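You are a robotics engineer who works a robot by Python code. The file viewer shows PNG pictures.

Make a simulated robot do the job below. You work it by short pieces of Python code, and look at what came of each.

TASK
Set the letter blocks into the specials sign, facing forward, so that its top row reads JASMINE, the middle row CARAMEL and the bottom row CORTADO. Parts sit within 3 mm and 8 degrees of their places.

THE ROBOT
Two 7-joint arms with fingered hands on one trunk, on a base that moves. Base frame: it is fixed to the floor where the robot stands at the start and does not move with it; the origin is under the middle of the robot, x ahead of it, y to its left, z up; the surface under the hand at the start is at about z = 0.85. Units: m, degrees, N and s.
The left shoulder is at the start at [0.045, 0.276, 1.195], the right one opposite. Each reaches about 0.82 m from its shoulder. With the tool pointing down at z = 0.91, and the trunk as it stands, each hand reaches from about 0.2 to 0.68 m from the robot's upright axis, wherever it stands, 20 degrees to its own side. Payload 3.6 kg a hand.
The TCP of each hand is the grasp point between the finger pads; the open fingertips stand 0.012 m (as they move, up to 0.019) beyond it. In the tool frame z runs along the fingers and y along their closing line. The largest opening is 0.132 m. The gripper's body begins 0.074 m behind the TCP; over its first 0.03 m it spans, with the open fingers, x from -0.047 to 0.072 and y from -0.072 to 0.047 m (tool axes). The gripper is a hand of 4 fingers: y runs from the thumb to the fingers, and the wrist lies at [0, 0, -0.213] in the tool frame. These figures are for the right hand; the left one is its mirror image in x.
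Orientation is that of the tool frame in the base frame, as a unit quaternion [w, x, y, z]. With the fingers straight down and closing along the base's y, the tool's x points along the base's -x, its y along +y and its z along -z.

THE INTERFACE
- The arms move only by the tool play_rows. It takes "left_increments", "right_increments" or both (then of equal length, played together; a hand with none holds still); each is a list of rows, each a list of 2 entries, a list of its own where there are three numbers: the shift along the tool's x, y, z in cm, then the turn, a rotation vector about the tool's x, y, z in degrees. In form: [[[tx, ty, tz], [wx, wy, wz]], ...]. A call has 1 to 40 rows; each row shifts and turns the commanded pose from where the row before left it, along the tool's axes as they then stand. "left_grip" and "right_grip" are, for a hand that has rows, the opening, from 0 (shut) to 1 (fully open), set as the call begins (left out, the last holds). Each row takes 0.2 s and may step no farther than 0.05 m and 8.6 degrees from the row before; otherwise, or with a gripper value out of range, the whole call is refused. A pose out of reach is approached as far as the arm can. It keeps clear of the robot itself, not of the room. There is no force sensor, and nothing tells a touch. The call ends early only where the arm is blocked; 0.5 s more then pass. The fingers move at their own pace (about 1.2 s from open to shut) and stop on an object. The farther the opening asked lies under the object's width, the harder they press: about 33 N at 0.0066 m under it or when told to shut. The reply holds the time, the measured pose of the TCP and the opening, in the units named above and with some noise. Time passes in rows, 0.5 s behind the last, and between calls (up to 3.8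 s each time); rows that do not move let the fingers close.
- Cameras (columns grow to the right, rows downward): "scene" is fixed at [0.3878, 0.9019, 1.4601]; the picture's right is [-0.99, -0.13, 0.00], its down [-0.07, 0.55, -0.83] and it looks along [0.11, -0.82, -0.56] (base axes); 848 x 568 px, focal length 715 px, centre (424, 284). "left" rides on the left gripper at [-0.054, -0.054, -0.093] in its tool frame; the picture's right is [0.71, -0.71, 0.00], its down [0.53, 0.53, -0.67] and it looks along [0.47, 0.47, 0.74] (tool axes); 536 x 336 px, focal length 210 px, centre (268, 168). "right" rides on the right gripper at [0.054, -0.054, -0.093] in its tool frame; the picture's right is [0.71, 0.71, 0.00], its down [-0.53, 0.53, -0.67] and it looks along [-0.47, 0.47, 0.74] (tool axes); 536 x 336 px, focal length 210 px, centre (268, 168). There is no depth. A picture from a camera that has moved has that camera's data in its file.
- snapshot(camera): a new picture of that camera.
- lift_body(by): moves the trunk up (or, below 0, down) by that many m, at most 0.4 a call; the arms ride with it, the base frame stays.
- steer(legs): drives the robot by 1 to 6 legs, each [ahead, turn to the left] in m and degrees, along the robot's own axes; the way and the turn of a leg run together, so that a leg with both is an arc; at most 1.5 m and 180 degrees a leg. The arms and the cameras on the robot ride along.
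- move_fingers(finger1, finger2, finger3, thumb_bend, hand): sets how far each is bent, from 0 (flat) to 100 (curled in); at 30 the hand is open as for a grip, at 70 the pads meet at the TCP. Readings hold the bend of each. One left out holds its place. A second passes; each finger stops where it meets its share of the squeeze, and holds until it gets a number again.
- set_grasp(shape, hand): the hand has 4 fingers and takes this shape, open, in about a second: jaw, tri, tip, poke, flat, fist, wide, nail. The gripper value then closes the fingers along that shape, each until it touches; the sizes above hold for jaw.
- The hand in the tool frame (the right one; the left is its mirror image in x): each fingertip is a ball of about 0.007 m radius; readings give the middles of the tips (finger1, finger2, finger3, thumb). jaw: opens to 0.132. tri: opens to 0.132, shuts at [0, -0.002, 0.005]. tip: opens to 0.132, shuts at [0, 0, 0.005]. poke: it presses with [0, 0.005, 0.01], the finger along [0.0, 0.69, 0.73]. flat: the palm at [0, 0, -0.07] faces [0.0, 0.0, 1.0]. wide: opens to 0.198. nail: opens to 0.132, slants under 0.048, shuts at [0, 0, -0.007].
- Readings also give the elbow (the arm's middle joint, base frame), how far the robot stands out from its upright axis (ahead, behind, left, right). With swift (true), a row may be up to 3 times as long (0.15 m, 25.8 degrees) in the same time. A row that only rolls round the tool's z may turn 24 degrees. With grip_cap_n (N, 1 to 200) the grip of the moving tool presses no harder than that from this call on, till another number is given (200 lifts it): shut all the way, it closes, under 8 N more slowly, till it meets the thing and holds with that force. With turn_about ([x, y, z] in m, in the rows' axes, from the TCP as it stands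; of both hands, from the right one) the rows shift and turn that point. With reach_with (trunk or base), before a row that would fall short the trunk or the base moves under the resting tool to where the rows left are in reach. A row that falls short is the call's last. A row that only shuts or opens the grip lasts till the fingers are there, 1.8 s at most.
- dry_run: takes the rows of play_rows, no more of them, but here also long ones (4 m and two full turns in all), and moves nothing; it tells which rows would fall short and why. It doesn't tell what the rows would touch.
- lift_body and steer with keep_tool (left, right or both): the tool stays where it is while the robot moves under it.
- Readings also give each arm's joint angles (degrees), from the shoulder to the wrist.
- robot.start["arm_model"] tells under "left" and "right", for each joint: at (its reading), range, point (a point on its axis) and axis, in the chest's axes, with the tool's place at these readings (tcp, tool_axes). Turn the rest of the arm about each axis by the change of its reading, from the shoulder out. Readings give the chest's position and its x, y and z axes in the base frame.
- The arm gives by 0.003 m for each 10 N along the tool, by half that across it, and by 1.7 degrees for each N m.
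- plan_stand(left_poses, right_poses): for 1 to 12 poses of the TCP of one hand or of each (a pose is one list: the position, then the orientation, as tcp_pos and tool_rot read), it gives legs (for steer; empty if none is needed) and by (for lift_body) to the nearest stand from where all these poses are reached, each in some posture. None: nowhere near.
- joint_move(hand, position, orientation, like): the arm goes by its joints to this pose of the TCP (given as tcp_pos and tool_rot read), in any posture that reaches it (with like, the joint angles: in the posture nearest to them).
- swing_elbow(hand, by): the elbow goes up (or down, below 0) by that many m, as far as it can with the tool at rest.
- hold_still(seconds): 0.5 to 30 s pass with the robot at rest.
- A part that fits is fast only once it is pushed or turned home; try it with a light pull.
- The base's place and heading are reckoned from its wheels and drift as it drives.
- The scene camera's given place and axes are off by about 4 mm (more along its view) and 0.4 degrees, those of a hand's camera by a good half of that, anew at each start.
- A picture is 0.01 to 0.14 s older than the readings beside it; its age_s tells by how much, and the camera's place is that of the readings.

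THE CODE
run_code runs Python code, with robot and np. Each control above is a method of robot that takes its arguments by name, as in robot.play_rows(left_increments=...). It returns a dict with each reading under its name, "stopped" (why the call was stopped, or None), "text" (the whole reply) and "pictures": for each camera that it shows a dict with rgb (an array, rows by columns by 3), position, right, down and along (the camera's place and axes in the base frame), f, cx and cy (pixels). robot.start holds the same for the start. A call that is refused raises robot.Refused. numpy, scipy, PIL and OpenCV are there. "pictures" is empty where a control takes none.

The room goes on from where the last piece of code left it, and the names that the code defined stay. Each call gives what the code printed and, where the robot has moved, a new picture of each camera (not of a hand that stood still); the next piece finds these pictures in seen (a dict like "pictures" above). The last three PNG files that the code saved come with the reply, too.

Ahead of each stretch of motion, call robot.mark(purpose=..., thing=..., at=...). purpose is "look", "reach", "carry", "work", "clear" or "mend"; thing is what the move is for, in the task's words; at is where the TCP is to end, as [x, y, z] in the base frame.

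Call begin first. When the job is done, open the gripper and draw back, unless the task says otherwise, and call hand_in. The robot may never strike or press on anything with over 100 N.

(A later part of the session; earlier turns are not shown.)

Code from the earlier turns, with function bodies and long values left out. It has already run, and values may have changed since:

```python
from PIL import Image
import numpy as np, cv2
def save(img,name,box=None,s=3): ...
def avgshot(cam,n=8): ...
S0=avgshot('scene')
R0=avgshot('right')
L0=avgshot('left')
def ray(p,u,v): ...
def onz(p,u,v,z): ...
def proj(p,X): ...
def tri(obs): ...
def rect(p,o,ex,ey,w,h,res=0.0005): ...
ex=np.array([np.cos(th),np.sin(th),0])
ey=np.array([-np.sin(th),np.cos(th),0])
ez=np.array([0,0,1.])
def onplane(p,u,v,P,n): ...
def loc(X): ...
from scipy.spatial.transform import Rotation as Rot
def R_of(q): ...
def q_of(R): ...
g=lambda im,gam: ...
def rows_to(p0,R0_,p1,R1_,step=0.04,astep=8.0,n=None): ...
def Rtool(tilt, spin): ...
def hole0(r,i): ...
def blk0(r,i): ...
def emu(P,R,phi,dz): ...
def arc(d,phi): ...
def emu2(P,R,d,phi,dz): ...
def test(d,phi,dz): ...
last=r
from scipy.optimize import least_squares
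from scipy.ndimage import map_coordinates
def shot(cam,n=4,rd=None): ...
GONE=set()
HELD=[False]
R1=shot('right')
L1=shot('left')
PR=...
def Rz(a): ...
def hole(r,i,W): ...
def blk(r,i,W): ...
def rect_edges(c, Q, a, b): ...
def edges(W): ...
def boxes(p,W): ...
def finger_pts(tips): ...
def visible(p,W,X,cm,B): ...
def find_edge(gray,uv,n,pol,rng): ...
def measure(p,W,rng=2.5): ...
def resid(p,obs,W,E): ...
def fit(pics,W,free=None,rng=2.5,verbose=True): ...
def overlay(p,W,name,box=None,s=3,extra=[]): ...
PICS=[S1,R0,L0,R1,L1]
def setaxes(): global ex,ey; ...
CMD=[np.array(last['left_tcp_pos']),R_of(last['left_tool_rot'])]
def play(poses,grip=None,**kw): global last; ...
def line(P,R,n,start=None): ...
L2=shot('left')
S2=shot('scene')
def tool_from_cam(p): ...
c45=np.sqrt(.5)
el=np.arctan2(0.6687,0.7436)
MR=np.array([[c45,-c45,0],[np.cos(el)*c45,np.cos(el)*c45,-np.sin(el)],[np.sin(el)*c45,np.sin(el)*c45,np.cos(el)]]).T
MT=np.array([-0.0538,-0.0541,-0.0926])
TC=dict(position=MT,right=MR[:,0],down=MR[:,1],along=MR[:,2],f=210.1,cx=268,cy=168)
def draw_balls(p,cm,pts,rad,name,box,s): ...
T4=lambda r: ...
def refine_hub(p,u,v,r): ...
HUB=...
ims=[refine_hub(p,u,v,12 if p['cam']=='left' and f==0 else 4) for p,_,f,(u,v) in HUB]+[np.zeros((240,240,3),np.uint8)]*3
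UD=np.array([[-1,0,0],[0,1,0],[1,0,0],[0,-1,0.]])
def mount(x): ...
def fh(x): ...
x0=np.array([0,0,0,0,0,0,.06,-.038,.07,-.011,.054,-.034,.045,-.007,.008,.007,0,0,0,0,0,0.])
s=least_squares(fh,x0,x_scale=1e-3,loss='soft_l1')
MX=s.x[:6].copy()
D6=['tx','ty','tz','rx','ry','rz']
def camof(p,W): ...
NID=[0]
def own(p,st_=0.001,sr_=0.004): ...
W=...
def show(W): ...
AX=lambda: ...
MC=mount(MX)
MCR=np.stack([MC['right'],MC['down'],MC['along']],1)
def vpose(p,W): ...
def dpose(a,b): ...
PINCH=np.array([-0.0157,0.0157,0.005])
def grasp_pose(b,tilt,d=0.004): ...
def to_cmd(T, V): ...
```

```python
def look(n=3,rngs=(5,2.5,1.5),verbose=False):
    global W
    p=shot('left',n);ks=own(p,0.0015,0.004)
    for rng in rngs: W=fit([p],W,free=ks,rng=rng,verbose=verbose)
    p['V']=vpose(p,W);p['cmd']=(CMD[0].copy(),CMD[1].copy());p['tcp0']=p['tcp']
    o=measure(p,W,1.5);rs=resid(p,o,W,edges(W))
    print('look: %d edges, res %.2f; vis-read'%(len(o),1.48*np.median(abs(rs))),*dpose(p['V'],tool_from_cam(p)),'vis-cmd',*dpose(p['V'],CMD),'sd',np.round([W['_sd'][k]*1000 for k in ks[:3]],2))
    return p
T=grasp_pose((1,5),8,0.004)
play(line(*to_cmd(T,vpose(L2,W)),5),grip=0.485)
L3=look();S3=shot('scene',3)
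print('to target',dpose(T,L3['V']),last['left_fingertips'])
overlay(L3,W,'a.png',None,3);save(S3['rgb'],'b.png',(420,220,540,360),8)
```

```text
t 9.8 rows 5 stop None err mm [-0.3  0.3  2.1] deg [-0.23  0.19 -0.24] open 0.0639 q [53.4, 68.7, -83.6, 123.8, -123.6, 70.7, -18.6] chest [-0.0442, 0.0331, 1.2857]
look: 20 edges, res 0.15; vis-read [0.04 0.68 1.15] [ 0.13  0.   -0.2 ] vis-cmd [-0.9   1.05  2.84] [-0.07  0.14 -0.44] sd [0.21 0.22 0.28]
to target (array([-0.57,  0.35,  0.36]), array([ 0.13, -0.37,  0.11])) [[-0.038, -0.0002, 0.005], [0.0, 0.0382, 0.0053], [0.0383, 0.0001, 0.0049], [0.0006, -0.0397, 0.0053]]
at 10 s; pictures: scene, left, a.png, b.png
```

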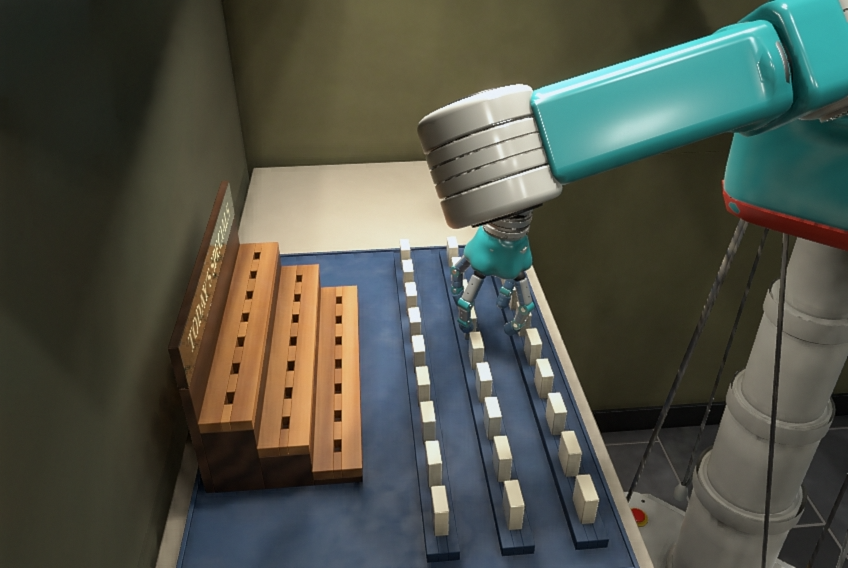

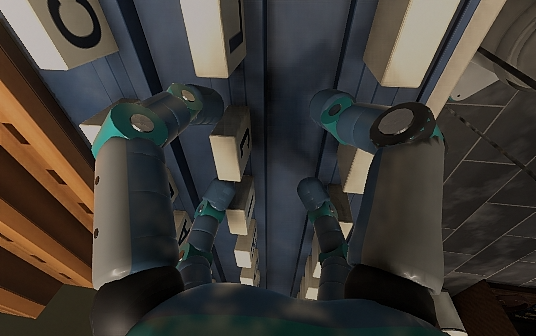

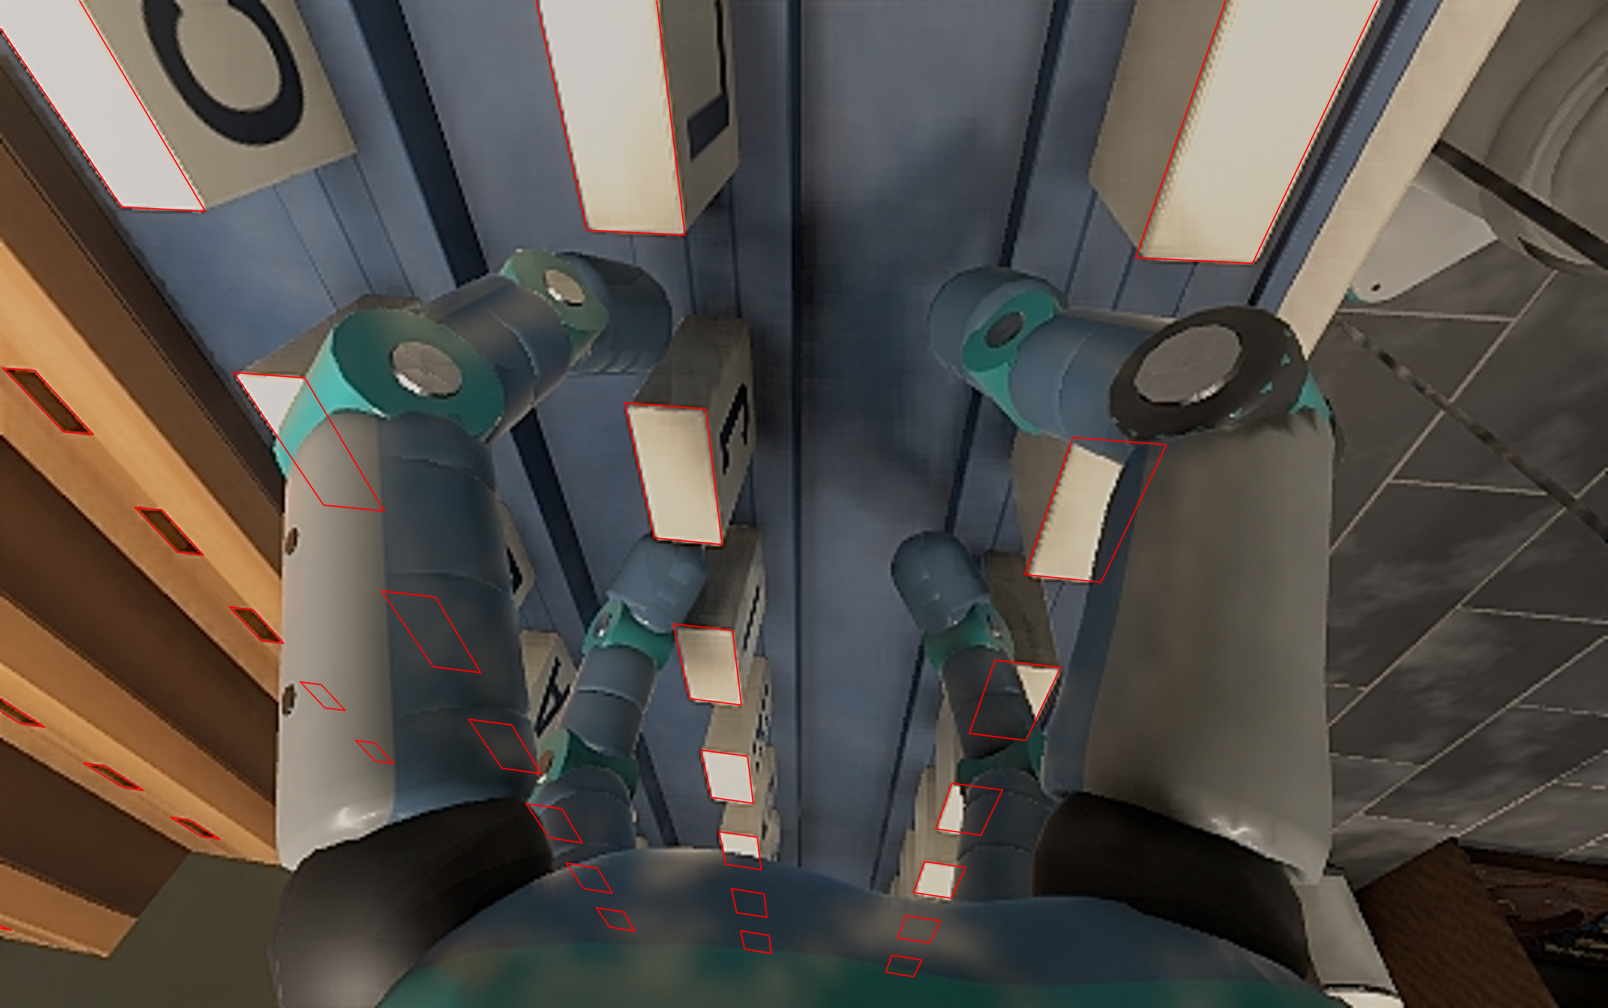

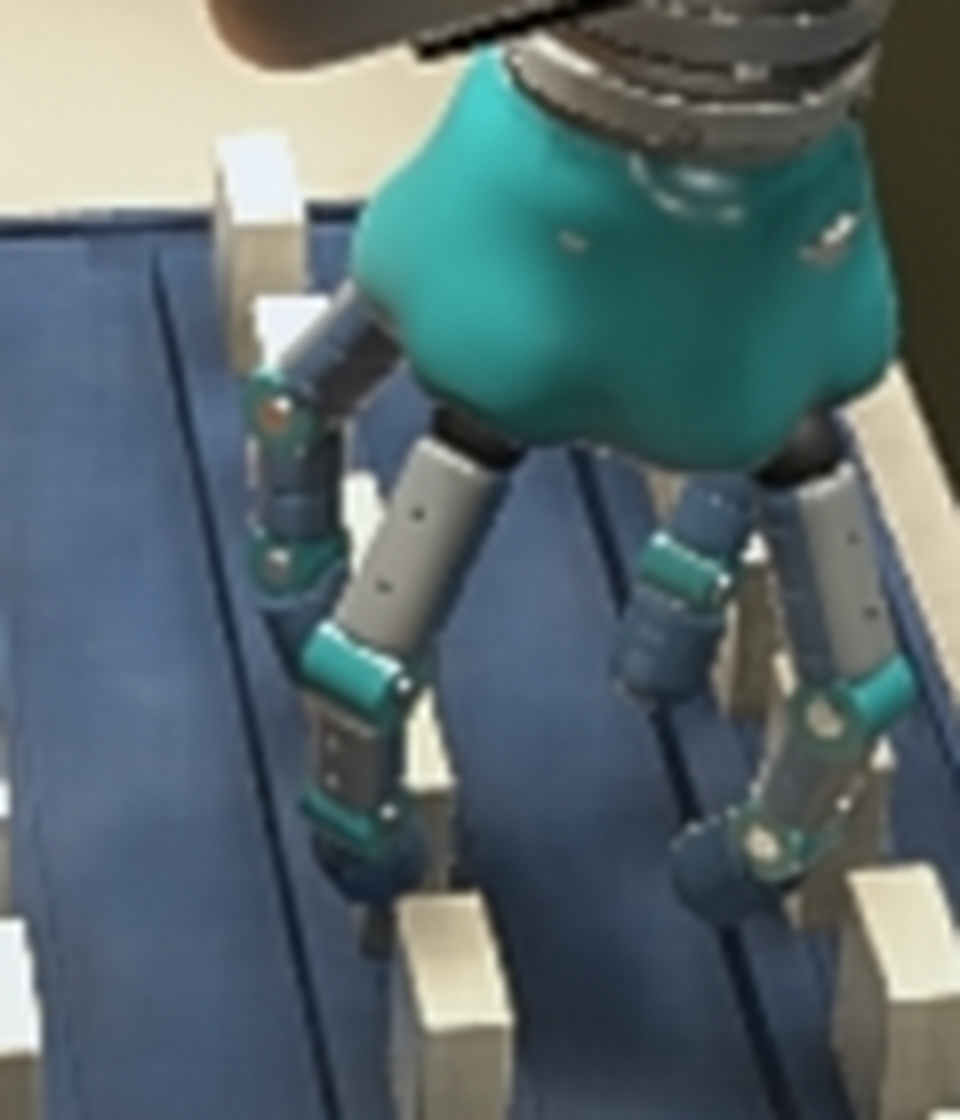

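```python
Tc=to_cmd(T,L3['V'])
play([Tc,Tc],grip=0.345)
print(last['left_fingertips'],last['left_bend'])
L4=look()
print('to target',dpose(T,L4['V']))
overlay(L4,W,'a.png',(160,60,300,220),8)
```

```text
t 10.7 rows 2 stop None err mm [-0.2  0.2  1.4] deg [-0.27  0.09  0.24] open 0.0459 q [53.3, 68.6, -83.6, 124.2, -124.2, 71.2, -17.5] chest [-0.0443, 0.0332, 1.2857]
[[-0.0297, -0.0002, 0.0038], [-0.0001, 0.0284, 0.0049], [0.0264, 0.0, 0.0039], [-0.0002, -0.0266, 0.004]] [57.0, 57.0, 59.0, 56.0]
look: 22 edges, res 0.16; vis-read [1.47 0.76 0.43] [ 0.09  0.01 -0.23] vis-cmd [-0.75  1.05  2.5 ] [-0.24  0.03 -0.05] sd [0.4  0.29 0.43]
to target (array([-0.15, -0.  ,  0.33]), array([ 0.17,  0.11, -0.39]))
at 11 s; pictures: scene, left, a.png
```

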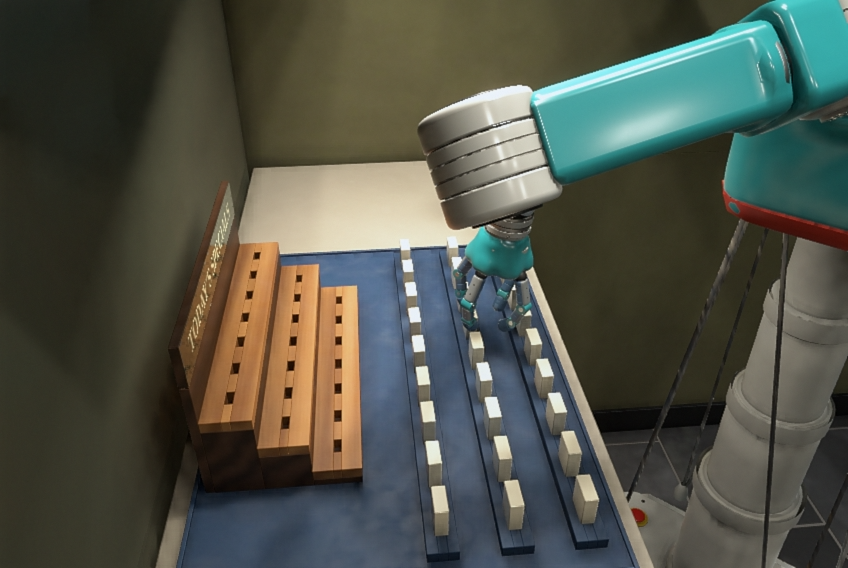

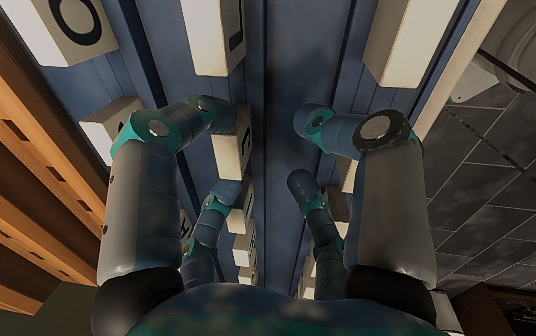

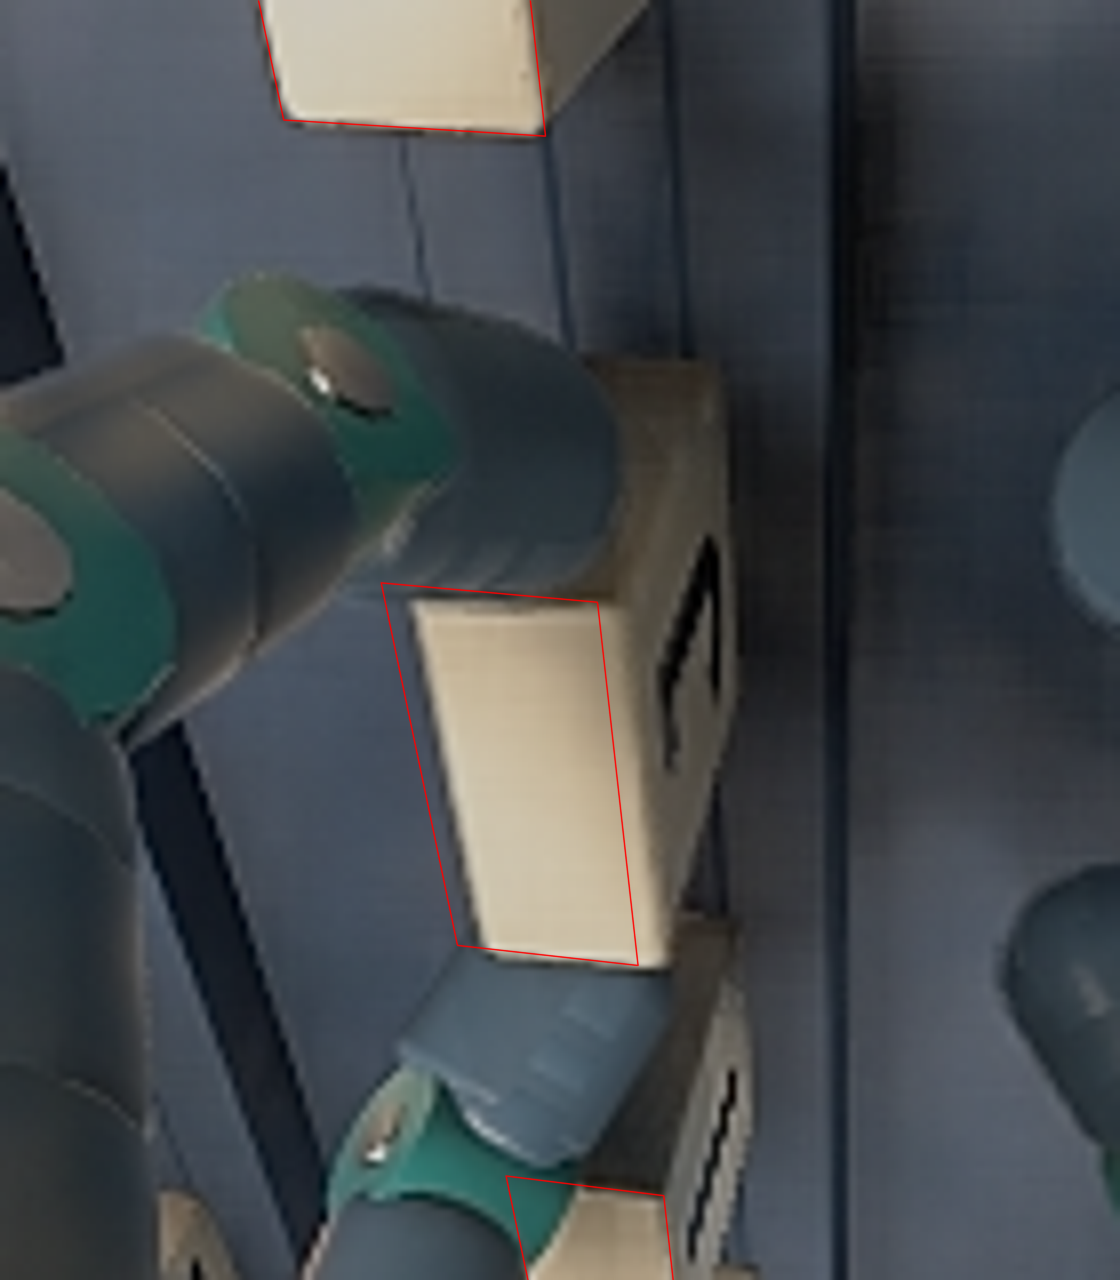

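```python
robot.mark(purpose='carry',thing='letter block J',at=list(map(float,hole(2,0,W)+0.04*ez-0.026*ex)))
GONE.add((1,5));HELD[0]=True
p0,R0c=CMD
play([(p0+ez*h,R0c) for h in (0.004,0.012,0.025,0.045,0.06,0.068)])
print(last['left_fingertips'],last['left_bend'])
L5=look();S5=shot('scene',6);R5=shot('right',6)
overlay(L5,W,'a.png',(160,60,300,220),8);save(g(S5['img'],0.7),'b.png',(440,230,520,330),11);save(R5['rgb'],'c.png',(290,80,400,160),10)
```

```text
t 12.5 rows 6 stop None err mm [-2.4 -0.2  2.1] deg [-0.2   0.19  0.1 ] open 0.0456 q [59.2, 74.3, -78.8, 131.3, -114.7, 76.4, -18.3] chest [-0.0443, 0.0332, 1.2857]
[[-0.0299, 0.0005, 0.0051], [-0.0004, 0.0303, 0.0053], [0.0288, -0.0001, 0.005], [0.0005, -0.0292, 0.0049]] [56.0, 56.0, 56.0, 56.0]
look: 53 edges, res 0.18; vis-read [0.99 0.03 0.86] [ 0.05 -0.15 -0.2 ] vis-cmd [-1.41  1.08  2.79] [-0.19  0.   -0.08] sd [0.21 0.22 0.2 ]
at 12 s; pictures: scene, left, a.png, b.png, c.png
```

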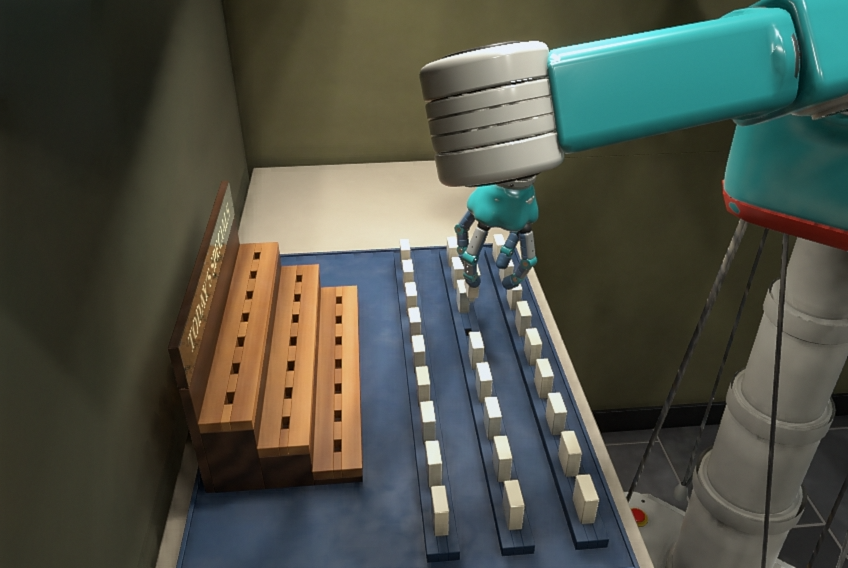

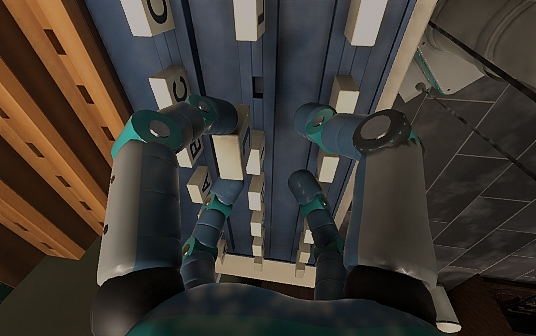

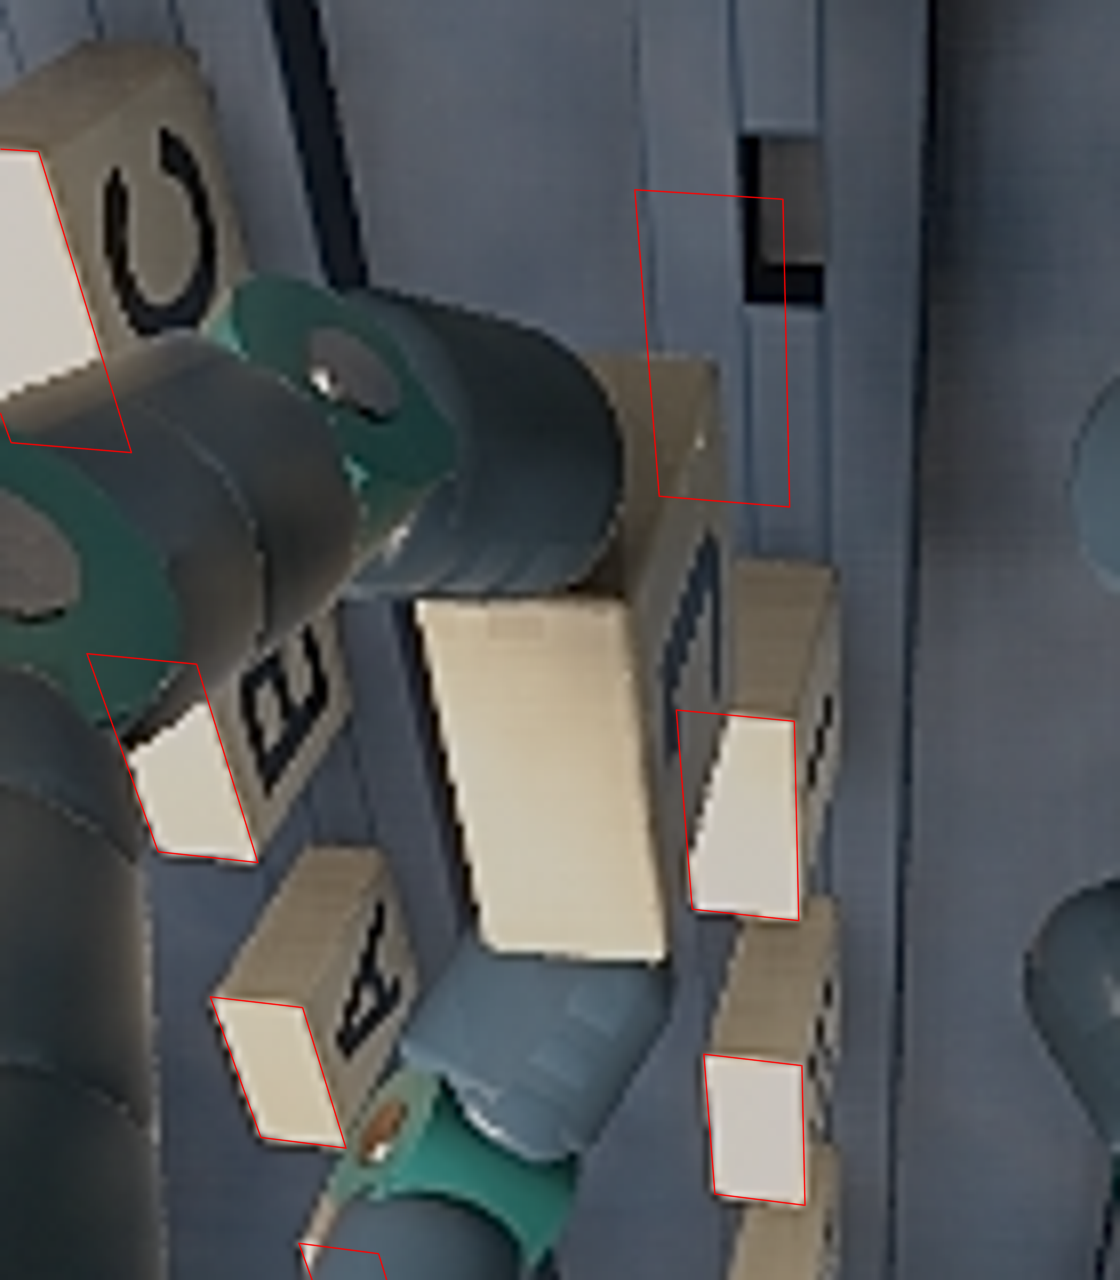

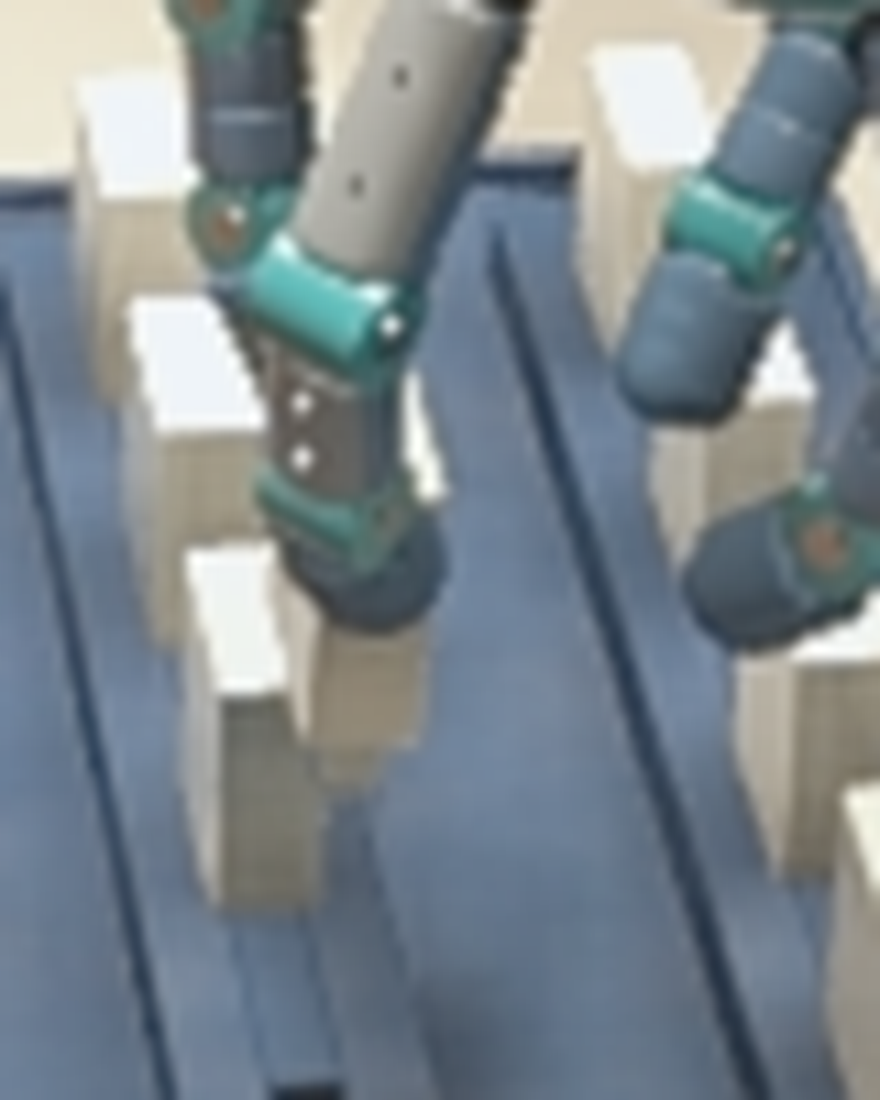

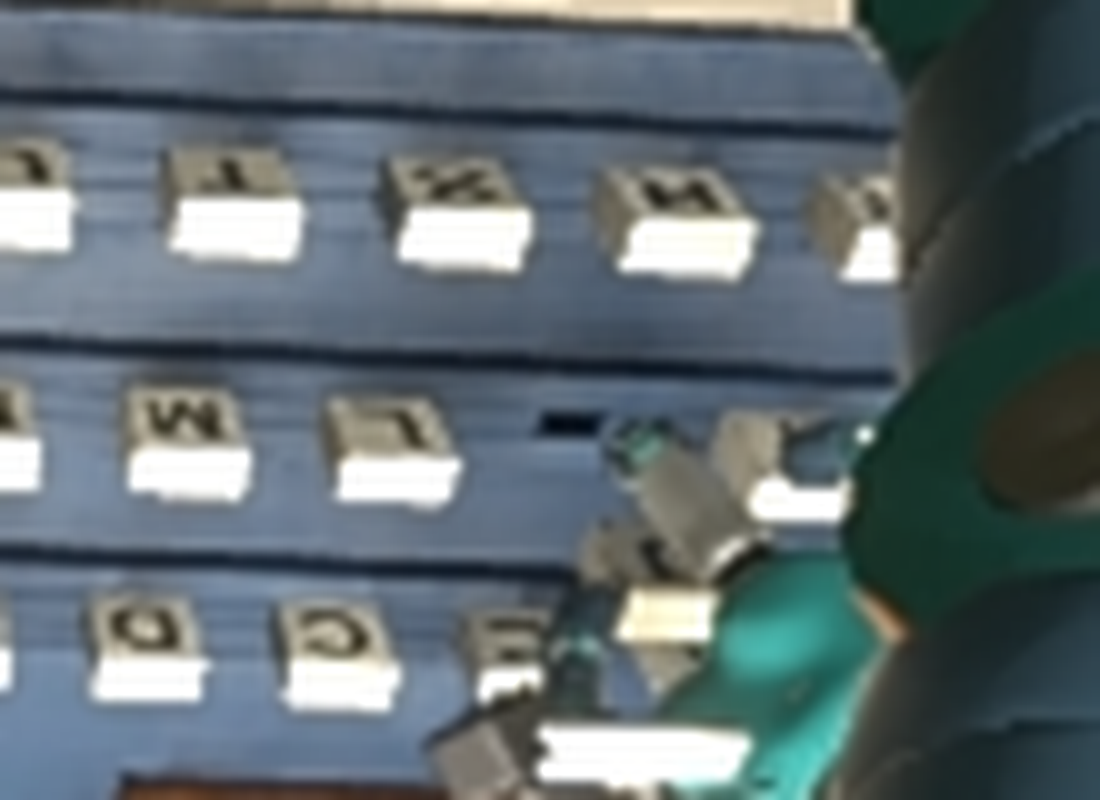

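```python
def block_edges(H):
    a,b=0.007,0.016;E=[]
    # (p0,p1,outward hint,name)
    E.append(([a,-b,0],[a,b,0],[1,0,0],'tb'));E.append(([-a,-b,0],[-a,b,0],[-1,0,0],'tf'))
    E.append(([-a,b,0],[a,b,0],[0,1,0],'tl'));E.append(([-a,-b,0],[a,-b,0],[0,-1,0],'tr'))
    E.append(([-a,-b,-H],[a,-b,-H],[0,0,-1],'br'));E.append(([-a,-b,-H],[-a,b,-H],[0,0,-1],'bf'))
    E.append(([-a,b,0],[-a,b,-H],[0,1,0],'vl'))
    return [(np.array(p),np.array(q),np.array(o,float),n) for p,q,o,n in E]
SEG=dict(tb=[(.12,.35),(.35,.6),(.6,.85)],tf=[(.1,.35),(.35,.65),(.65,.9)],tl=[(.15,.5),(.5,.85)],tr=[(.15,.5),(.5,.85)],br=[(.1,.3),(.3,.5)],bf=[(.08,.3),(.3,.55),(.55,.85)],vl=[(.15,.5),(.5,.85)])
def fit_block(gray,cm,c0,R0_,H=0.034,freeH=False,prior=(0.002,0.06),rngs=(5,3,1.5,1.2),skip=(),bias=-0.07):
    x=np.zeros(7)
    def pose(x): return c0+x[:3]*1e-3,Rot.from_rotvec(np.radians(x[3:6])).as_matrix()@R0_,H+x[6]*1e-3
    pr=np.array([*np.broadcast_to(prior[0],3)*1e3,*np.degrees(np.broadcast_to(prior[1],3)),2 if freeH else 1e-3])
    for rng in rngs:
        c,R,h=pose(x);obs=[]
        for ie,(p,q,o,nm) in enumerate(block_edges(h)):
            if nm in skip: continue
            for t0,t1 in SEG[nm]:
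                X=c+(p+np.linspace(t0,t1,9)[:,None]*(q-p))@R.T;uv=proj(cm,X);d=uv[-1]-uv[0];n=np.array([-d[1],d[0]])/np.linalg.norm(d)
                if (proj(cm,X[4]+R@o*0.001)-uv[4])@n<0: n=-n
                f=find_edge(gray,uv,n,-1 if nm[0]=='t' else 0,rng)
                if f and f[1]>4: obs.append((ie,(t0+t1)/2,uv[4]+n*f[0],n,f[1],nm))
        def res(x,w=True):
            c,R,h=pose(x);E=block_edges(h)
            X=np.array([c+R@(E[o[0]][0]+o[1]*(E[o[0]][1]-E[o[0]][0])) for o in obs])
            r=((proj(cm,X)-np.array([o[2] for o in obs]))*np.array([o[3] for o in obs])).sum(1)-bias
            if not w: return r
            r=r/np.array([0.2 if o[4]>15 else 0.35 for o in obs])
            return np.concatenate([np.sign(r)*np.sqrt(2*np.log1p(r**2/2)),x/pr])
        s=least_squares(res,x);x=s.x
    c,R,h=pose(x);cov=np.linalg.inv(s.jac.T@s.jac)
    return dict(c=c,R=R,H=h,x=x,sd=np.sqrt(np.diag(cov)),res=[(o[5],round(r,2),int(o[4])) for o,r in zip(obs,res(x,False))],rms=np.sqrt(np.mean(res(x,False)**2)))
def draw_block(p,cm,B,box=(195,90,265,195),s=8):
    im=np.array(Image.fromarray(g(p['img'],0.6)).crop(box).resize(((box[2]-box[0])*s,(box[3]-box[1])*s),Image.BICUBIC))
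    for a,b,_,_ in block_edges(B['H']):
        uv=((proj(cm,B['c']+np.array([a,b])@B['R'].T)-box[:2])*s-.5)*16
        cv2.line(im,tuple(int(v) for v in uv[0]),tuple(int(v) for v in uv[1]),(255,0,0),1,cv2.LINE_AA,4)
    return im
ims=[]
B=fit_block(L3['gray'],camof(L3,W),blk(1,5,W),AX(),freeH=True,prior=(0.0005,0.005));print(np.round(B['x'],2),np.round(B['sd'],2),B['res']);ims.append(draw_block(L3,camof(L3,W),B))
HB=B['H']
for p in (L4,L5):
    cm=camof(p,W);c0=blk(1,5,W)+p['V'][0]-L4['V'][0]-0.0015*ex
    B=fit_block(p['gray'],cm,c0,AX(),H=HB);ims.append(draw_block(p,cm,B))
    print(np.round(B['x'][:3]@AX(),2),np.round(B['x'][3:6]@AX(),2),np.round(B['sd'],2),B['res'])
Image.fromarray(np.hstack(ims)).save('a.png')
# peg in the scene picture
cm=camof(S5,W);ex_=[]
for Lp in (0.012,):
    for a,b,z in [(0.007,0.016,-HB),(0.0035,0.0085,-HB-Lp)]:
        ex_+=[e[:2] for e in rect_edges(B['c']+B['R']@[0,0,z],B['R'],a,b)]
overlay(S5,W,'b.png',(455,270,495,315),20,extra=ex_)
```

```text
[-0.05  0.94 -0.54 -0.28  0.01 -0.1   0.9 ] [0.09 0.27 0.29 0.24 0.19 0.23 0.48] [('tb', np.float64(0.44), 101), ('tb', np.float64(0.4), 110), ('tb', np.float64(0.38), 106), ('tf', np.float64(0.66), 37), ('tf', np.float64(0.39), 50), ('tf', np.float64(0.05), 73), ('tl', np.float64(0.09), 128), ('tl', np.float64(0.06), 126), ('tr', np.float64(0.1), 52), ('tr', np.float64(0.2), 58), ('br', np.float64(-0.14), 7), ('br', np.float64(1.03), 4), ('bf', np.float64(0.05), 18), ('bf', np.float64(-0.13), 21), ('bf', np.float64(-0.01), 23), ('vl', np.float64(0.15), 39), ('vl', np.float64(0.08), 23)]
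[ 0.03  1.43 -1.08] [-0.66 -1.95 -0.33] [0.12 0.3  0.35 0.25 0.25 0.33 0.  ] [('tb', np.float64(0.21), 74), ('tb', np.float64(0.23), 79), ('tb', np.float64(0.31), 79), ('tf', np.float64(0.86), 23), ('tf', np.float64(0.59), 41), ('tf', np.float64(0.28), 40), ('tl', np.float64(-0.04), 98), ('tl', np.float64(-0.21), 102), ('tr', np.float64(-0.01), 44), ('tr', np.float64(-0.0), 51), ('br', np.float64(-0.29), 11), ('br', np.float64(-0.09), 9), ('bf', np.float64(-0.0), 17), ('bf', np.float64(0.17), 23), ('bf', np.float64(-0.08), 29), ('vl', np.float64(0.03), 28), ('vl', np.float64(0.0), 27)]
[ 0.07  1.56 -1.45] [-1.44  0.5  -0.17] [0.1  0.3  0.34 0.33 0.29 0.49 0.  ] [('tb', np.float64(0.11), 130), ('tb', np.float64(0.05), 129), ('tb', np.float64(0.04), 125), ('tf', np.float64(0.15), 50), ('tf', np.float64(0.19), 71), ('tf', np.float64(-0.24), 77), ('tl', np.float64(0.05), 111), ('tl', np.float64(-0.19), 99), ('tr', np.float64(-0.86), 62), ('tr', np.float64(0.09), 71), ('br', np.float64(0.24), 7), ('br', np.float64(-0.41), 13), ('bf', np.float64(-0.13), 21), ('bf', np.float64(0.25), 10), ('vl', np.float64(1.05), 64), ('vl', np.float64(1.55), 44)]
at 12 s; pictures: a.png, b.png
```

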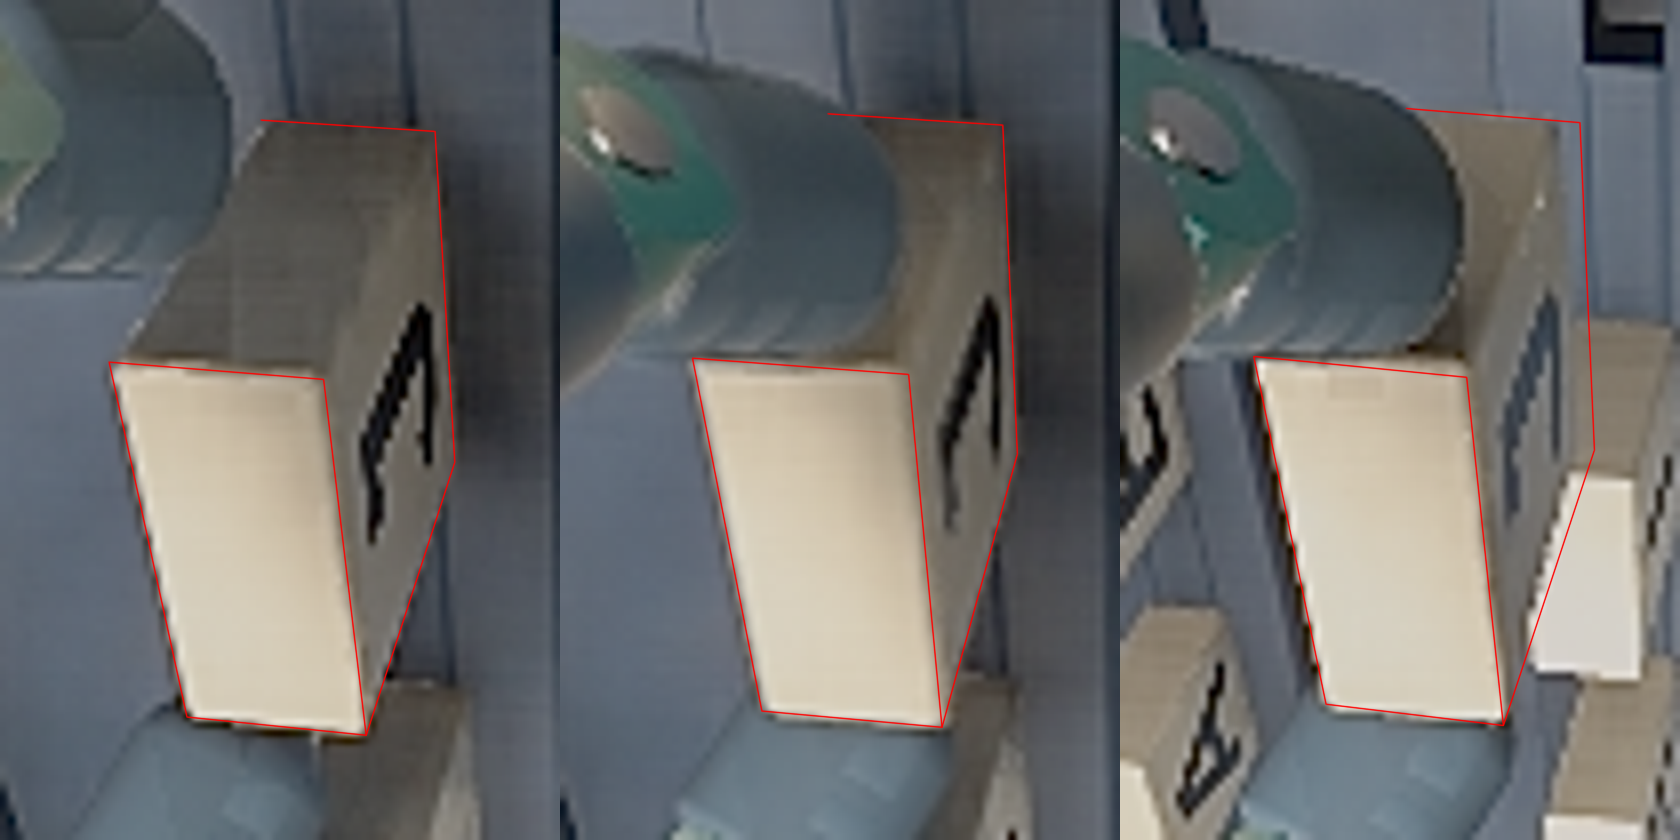

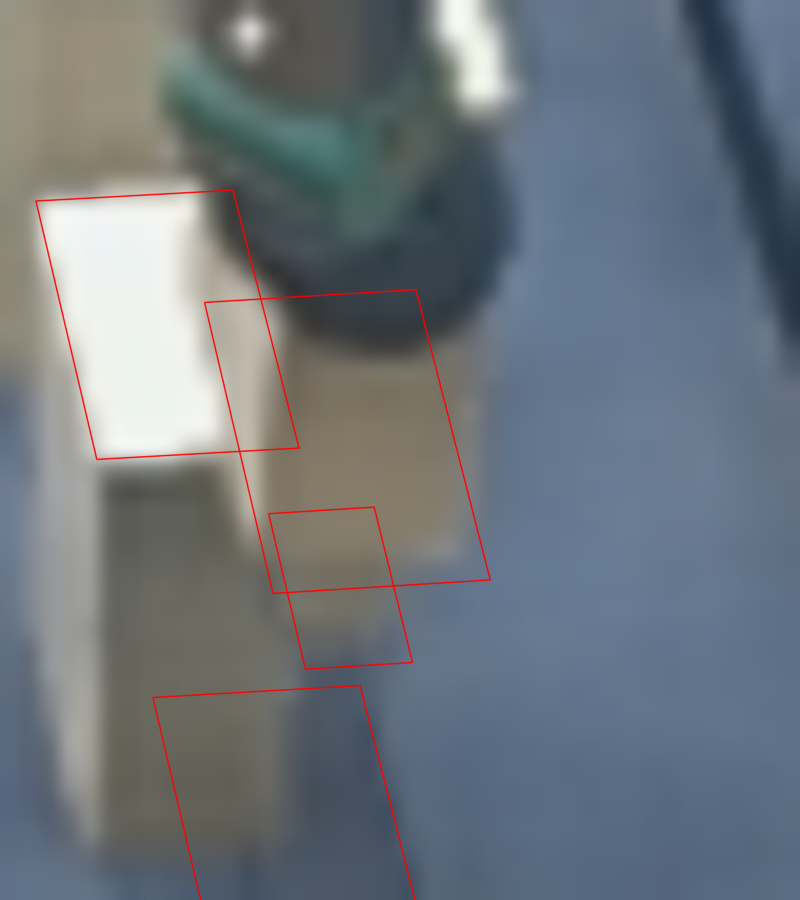

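```python
HB=0.034;LP=0.012
def find_edge_c(img,uv,n,rng,top):
    s=np.arange(-rng-1.5,rng+1.51,0.125)
    P=uv[:,None,:]+s[None,:,None]*n
    pr=np.stack([map_coordinates(img[...,c],[P[...,1]-.5,P[...,0]-.5],order=1,mode='nearest').mean(0) for c in range(3)],1)
    d=pr[8:]-pr[:-8];sc=s[4:-4]
    if top: gr=-d@np.array([.3,.4,.3])
    else:
        y=d.mean(1);gr=np.sqrt(y**2*0.5+((d-y[:,None])**2).sum(1)*2)
    sco=np.where(abs(sc)<=rng,gr*np.exp(-0.5*(sc/rng)**2),-1e9);j=np.argmax(sco)
    if abs(sc[j])>=rng-0.1: return None
    c=sc[j]
    for _ in range(2):
        w=np.where(abs(sc-c)<=1.0,np.maximum(gr-0.5*gr[j],0),0)
        if w.sum()<=0: return None
        c=(w*sc).sum()/w.sum()
    return c,gr[j]
BE=block_edges(HB)
def block_obs(img,c,R,rng,off):
    obs=[]
    for ie,(p,q,o,nm) in enumerate(BE):
        for js,(t0,t1) in enumerate(SEG[nm]):
            X=c+(p+np.linspace(t0,t1,9)[:,None]*(q-p))@R.T;uv=proj(MC,X);d=uv[-1]-uv[0];n=np.array([-d[1],d[0]])/np.linalg.norm(d)
            if (proj(MC,X[4]+R@o*0.001)-uv[4])@n<0: n=-n
            e=off.get(nm,0);f=find_edge_c(img,uv+n*e,n,rng,nm[0]=='t')
            if f and f[1]>5: obs.append((nm,p+(t0+t1)/2*(q-p),uv[4]+n*f[0],n,f[1],f[0]))
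    return obs
def in_tool(V,c,R): return V[1].T@(c-V[0]),V[1].T@R
def track(p,ref,off,start=None,rngs=(2.5,1.5,1.0),pr=(2,0.4,0.4,0.7,4,2.5)):
    c0,R0_=ref;x=np.zeros(6) if start is None else start.copy()
    def pose(x): return c0+R0_@x[:3]*1e-3,R0_@Rot.from_rotvec(np.radians(x[3:])).as_matrix()
    for rng in rngs:
        obs=block_obs(p['img'],*pose(x),rng,off)
        P=np.array([o[1] for o in obs]);U=np.array([o[2] for o in obs]);N=np.array([o[3] for o in obs]);sg=np.array([0.2 if o[4]>20 else 0.35 for o in obs])
        def raw(x): c,R=pose(x);return ((proj(MC,c+P@R.T)-U)*N).sum(1)
        def res(x): r=raw(x)/sg;return np.concatenate([np.sign(r)*np.sqrt(2*np.log1p(r**2/2)),x/pr])
        s=least_squares(res,x);x=s.x
    c,R=pose(x);r=raw(x);tip=R0_.T@(c+R@[0,0,-HB-LP]-c0-R0_@[0,0,-HB-LP])*1000
    print('in hand: shift',np.round(x[:3],2),'turn',np.round(x[3:],2),'peg tip',np.round(tip,2),'n',len(obs),'rms %.2f'%np.sqrt(np.mean(r**2)),'big',[(o[0],round(float(v),1)) for o,v in zip(obs,r) if abs(v)>0.5])
    return dict(c=c,R=R,H=HB,x=x)
for p,b in [(L3,(1,5))]:
    o=block_obs(p['img'],*in_tool(p['V'],blk(*b,W),AX()),2,{});print([(a[0],round(float(a[5]),2),int(a[4])) for a in o])
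OFF={nm:float(np.median([a[5] for a in o if a[0]==nm])) for nm in SEG};print(OFF)
ref=in_tool(L4['V'],blk(1,5,W),AX())
B3=track(L3,in_tool(L3['V'],blk(1,5,W),AX()),OFF)
B4=track(L4,ref,OFF,start=np.array([-1.5,0,0,0,-2,0.]));B5=track(L5,ref,OFF,start=B4['x'],rngs=(1.5,1.0))
Image.fromarray(np.hstack([draw_block(p,MC,B) for p,B in [(L3,B3),(L4,B4),(L5,B5)]])).save('a.png')
```

```text
[('tb', -0.53, 97), ('tb', -0.52, 105), ('tb', -0.47, 104), ('tf', -0.61, 33), ('tf', -0.34, 48), ('tf', 0.05, 71), ('tl', 0.31, 125), ('tl', 0.32, 124), ('tr', -1.08, 51), ('tr', -1.06, 56), ('br', -0.03, 6), ('bf', 0.36, 13), ('bf', 0.52, 15), ('bf', 0.4, 16), ('vl', 0.07, 27), ('vl', 0.13, 17)]
{'tb': -0.5163355652949934, 'tf': -0.34113083981936554, 'tl': 0.31541862709631635, 'tr': -1.0662291438017792, 'br': -0.03327578350813321, 'bf': 0.39624158282367894, 'vl': 0.10170927599291604}
in hand: shift [ 0.03  0.03 -0.03] turn [-0.02  0.04  0.18] peg tip [-0.01  0.01 -0.03] n 16 rms 0.11 big []
in hand: shift [-1.7   0.17 -0.11] turn [-0.23 -2.05  0.23] peg tip [-0.06 -0.01 -0.08] n 17 rms 0.10 big []
in hand: shift [-1.81 -0.02 -0.35] turn [-0.3  -2.59  0.13] peg tip [ 0.27 -0.26 -0.3 ] n 17 rms 0.34 big [('tr', 0.5), ('bf', 1.2)]
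at 12 s; pictures: a.png
```

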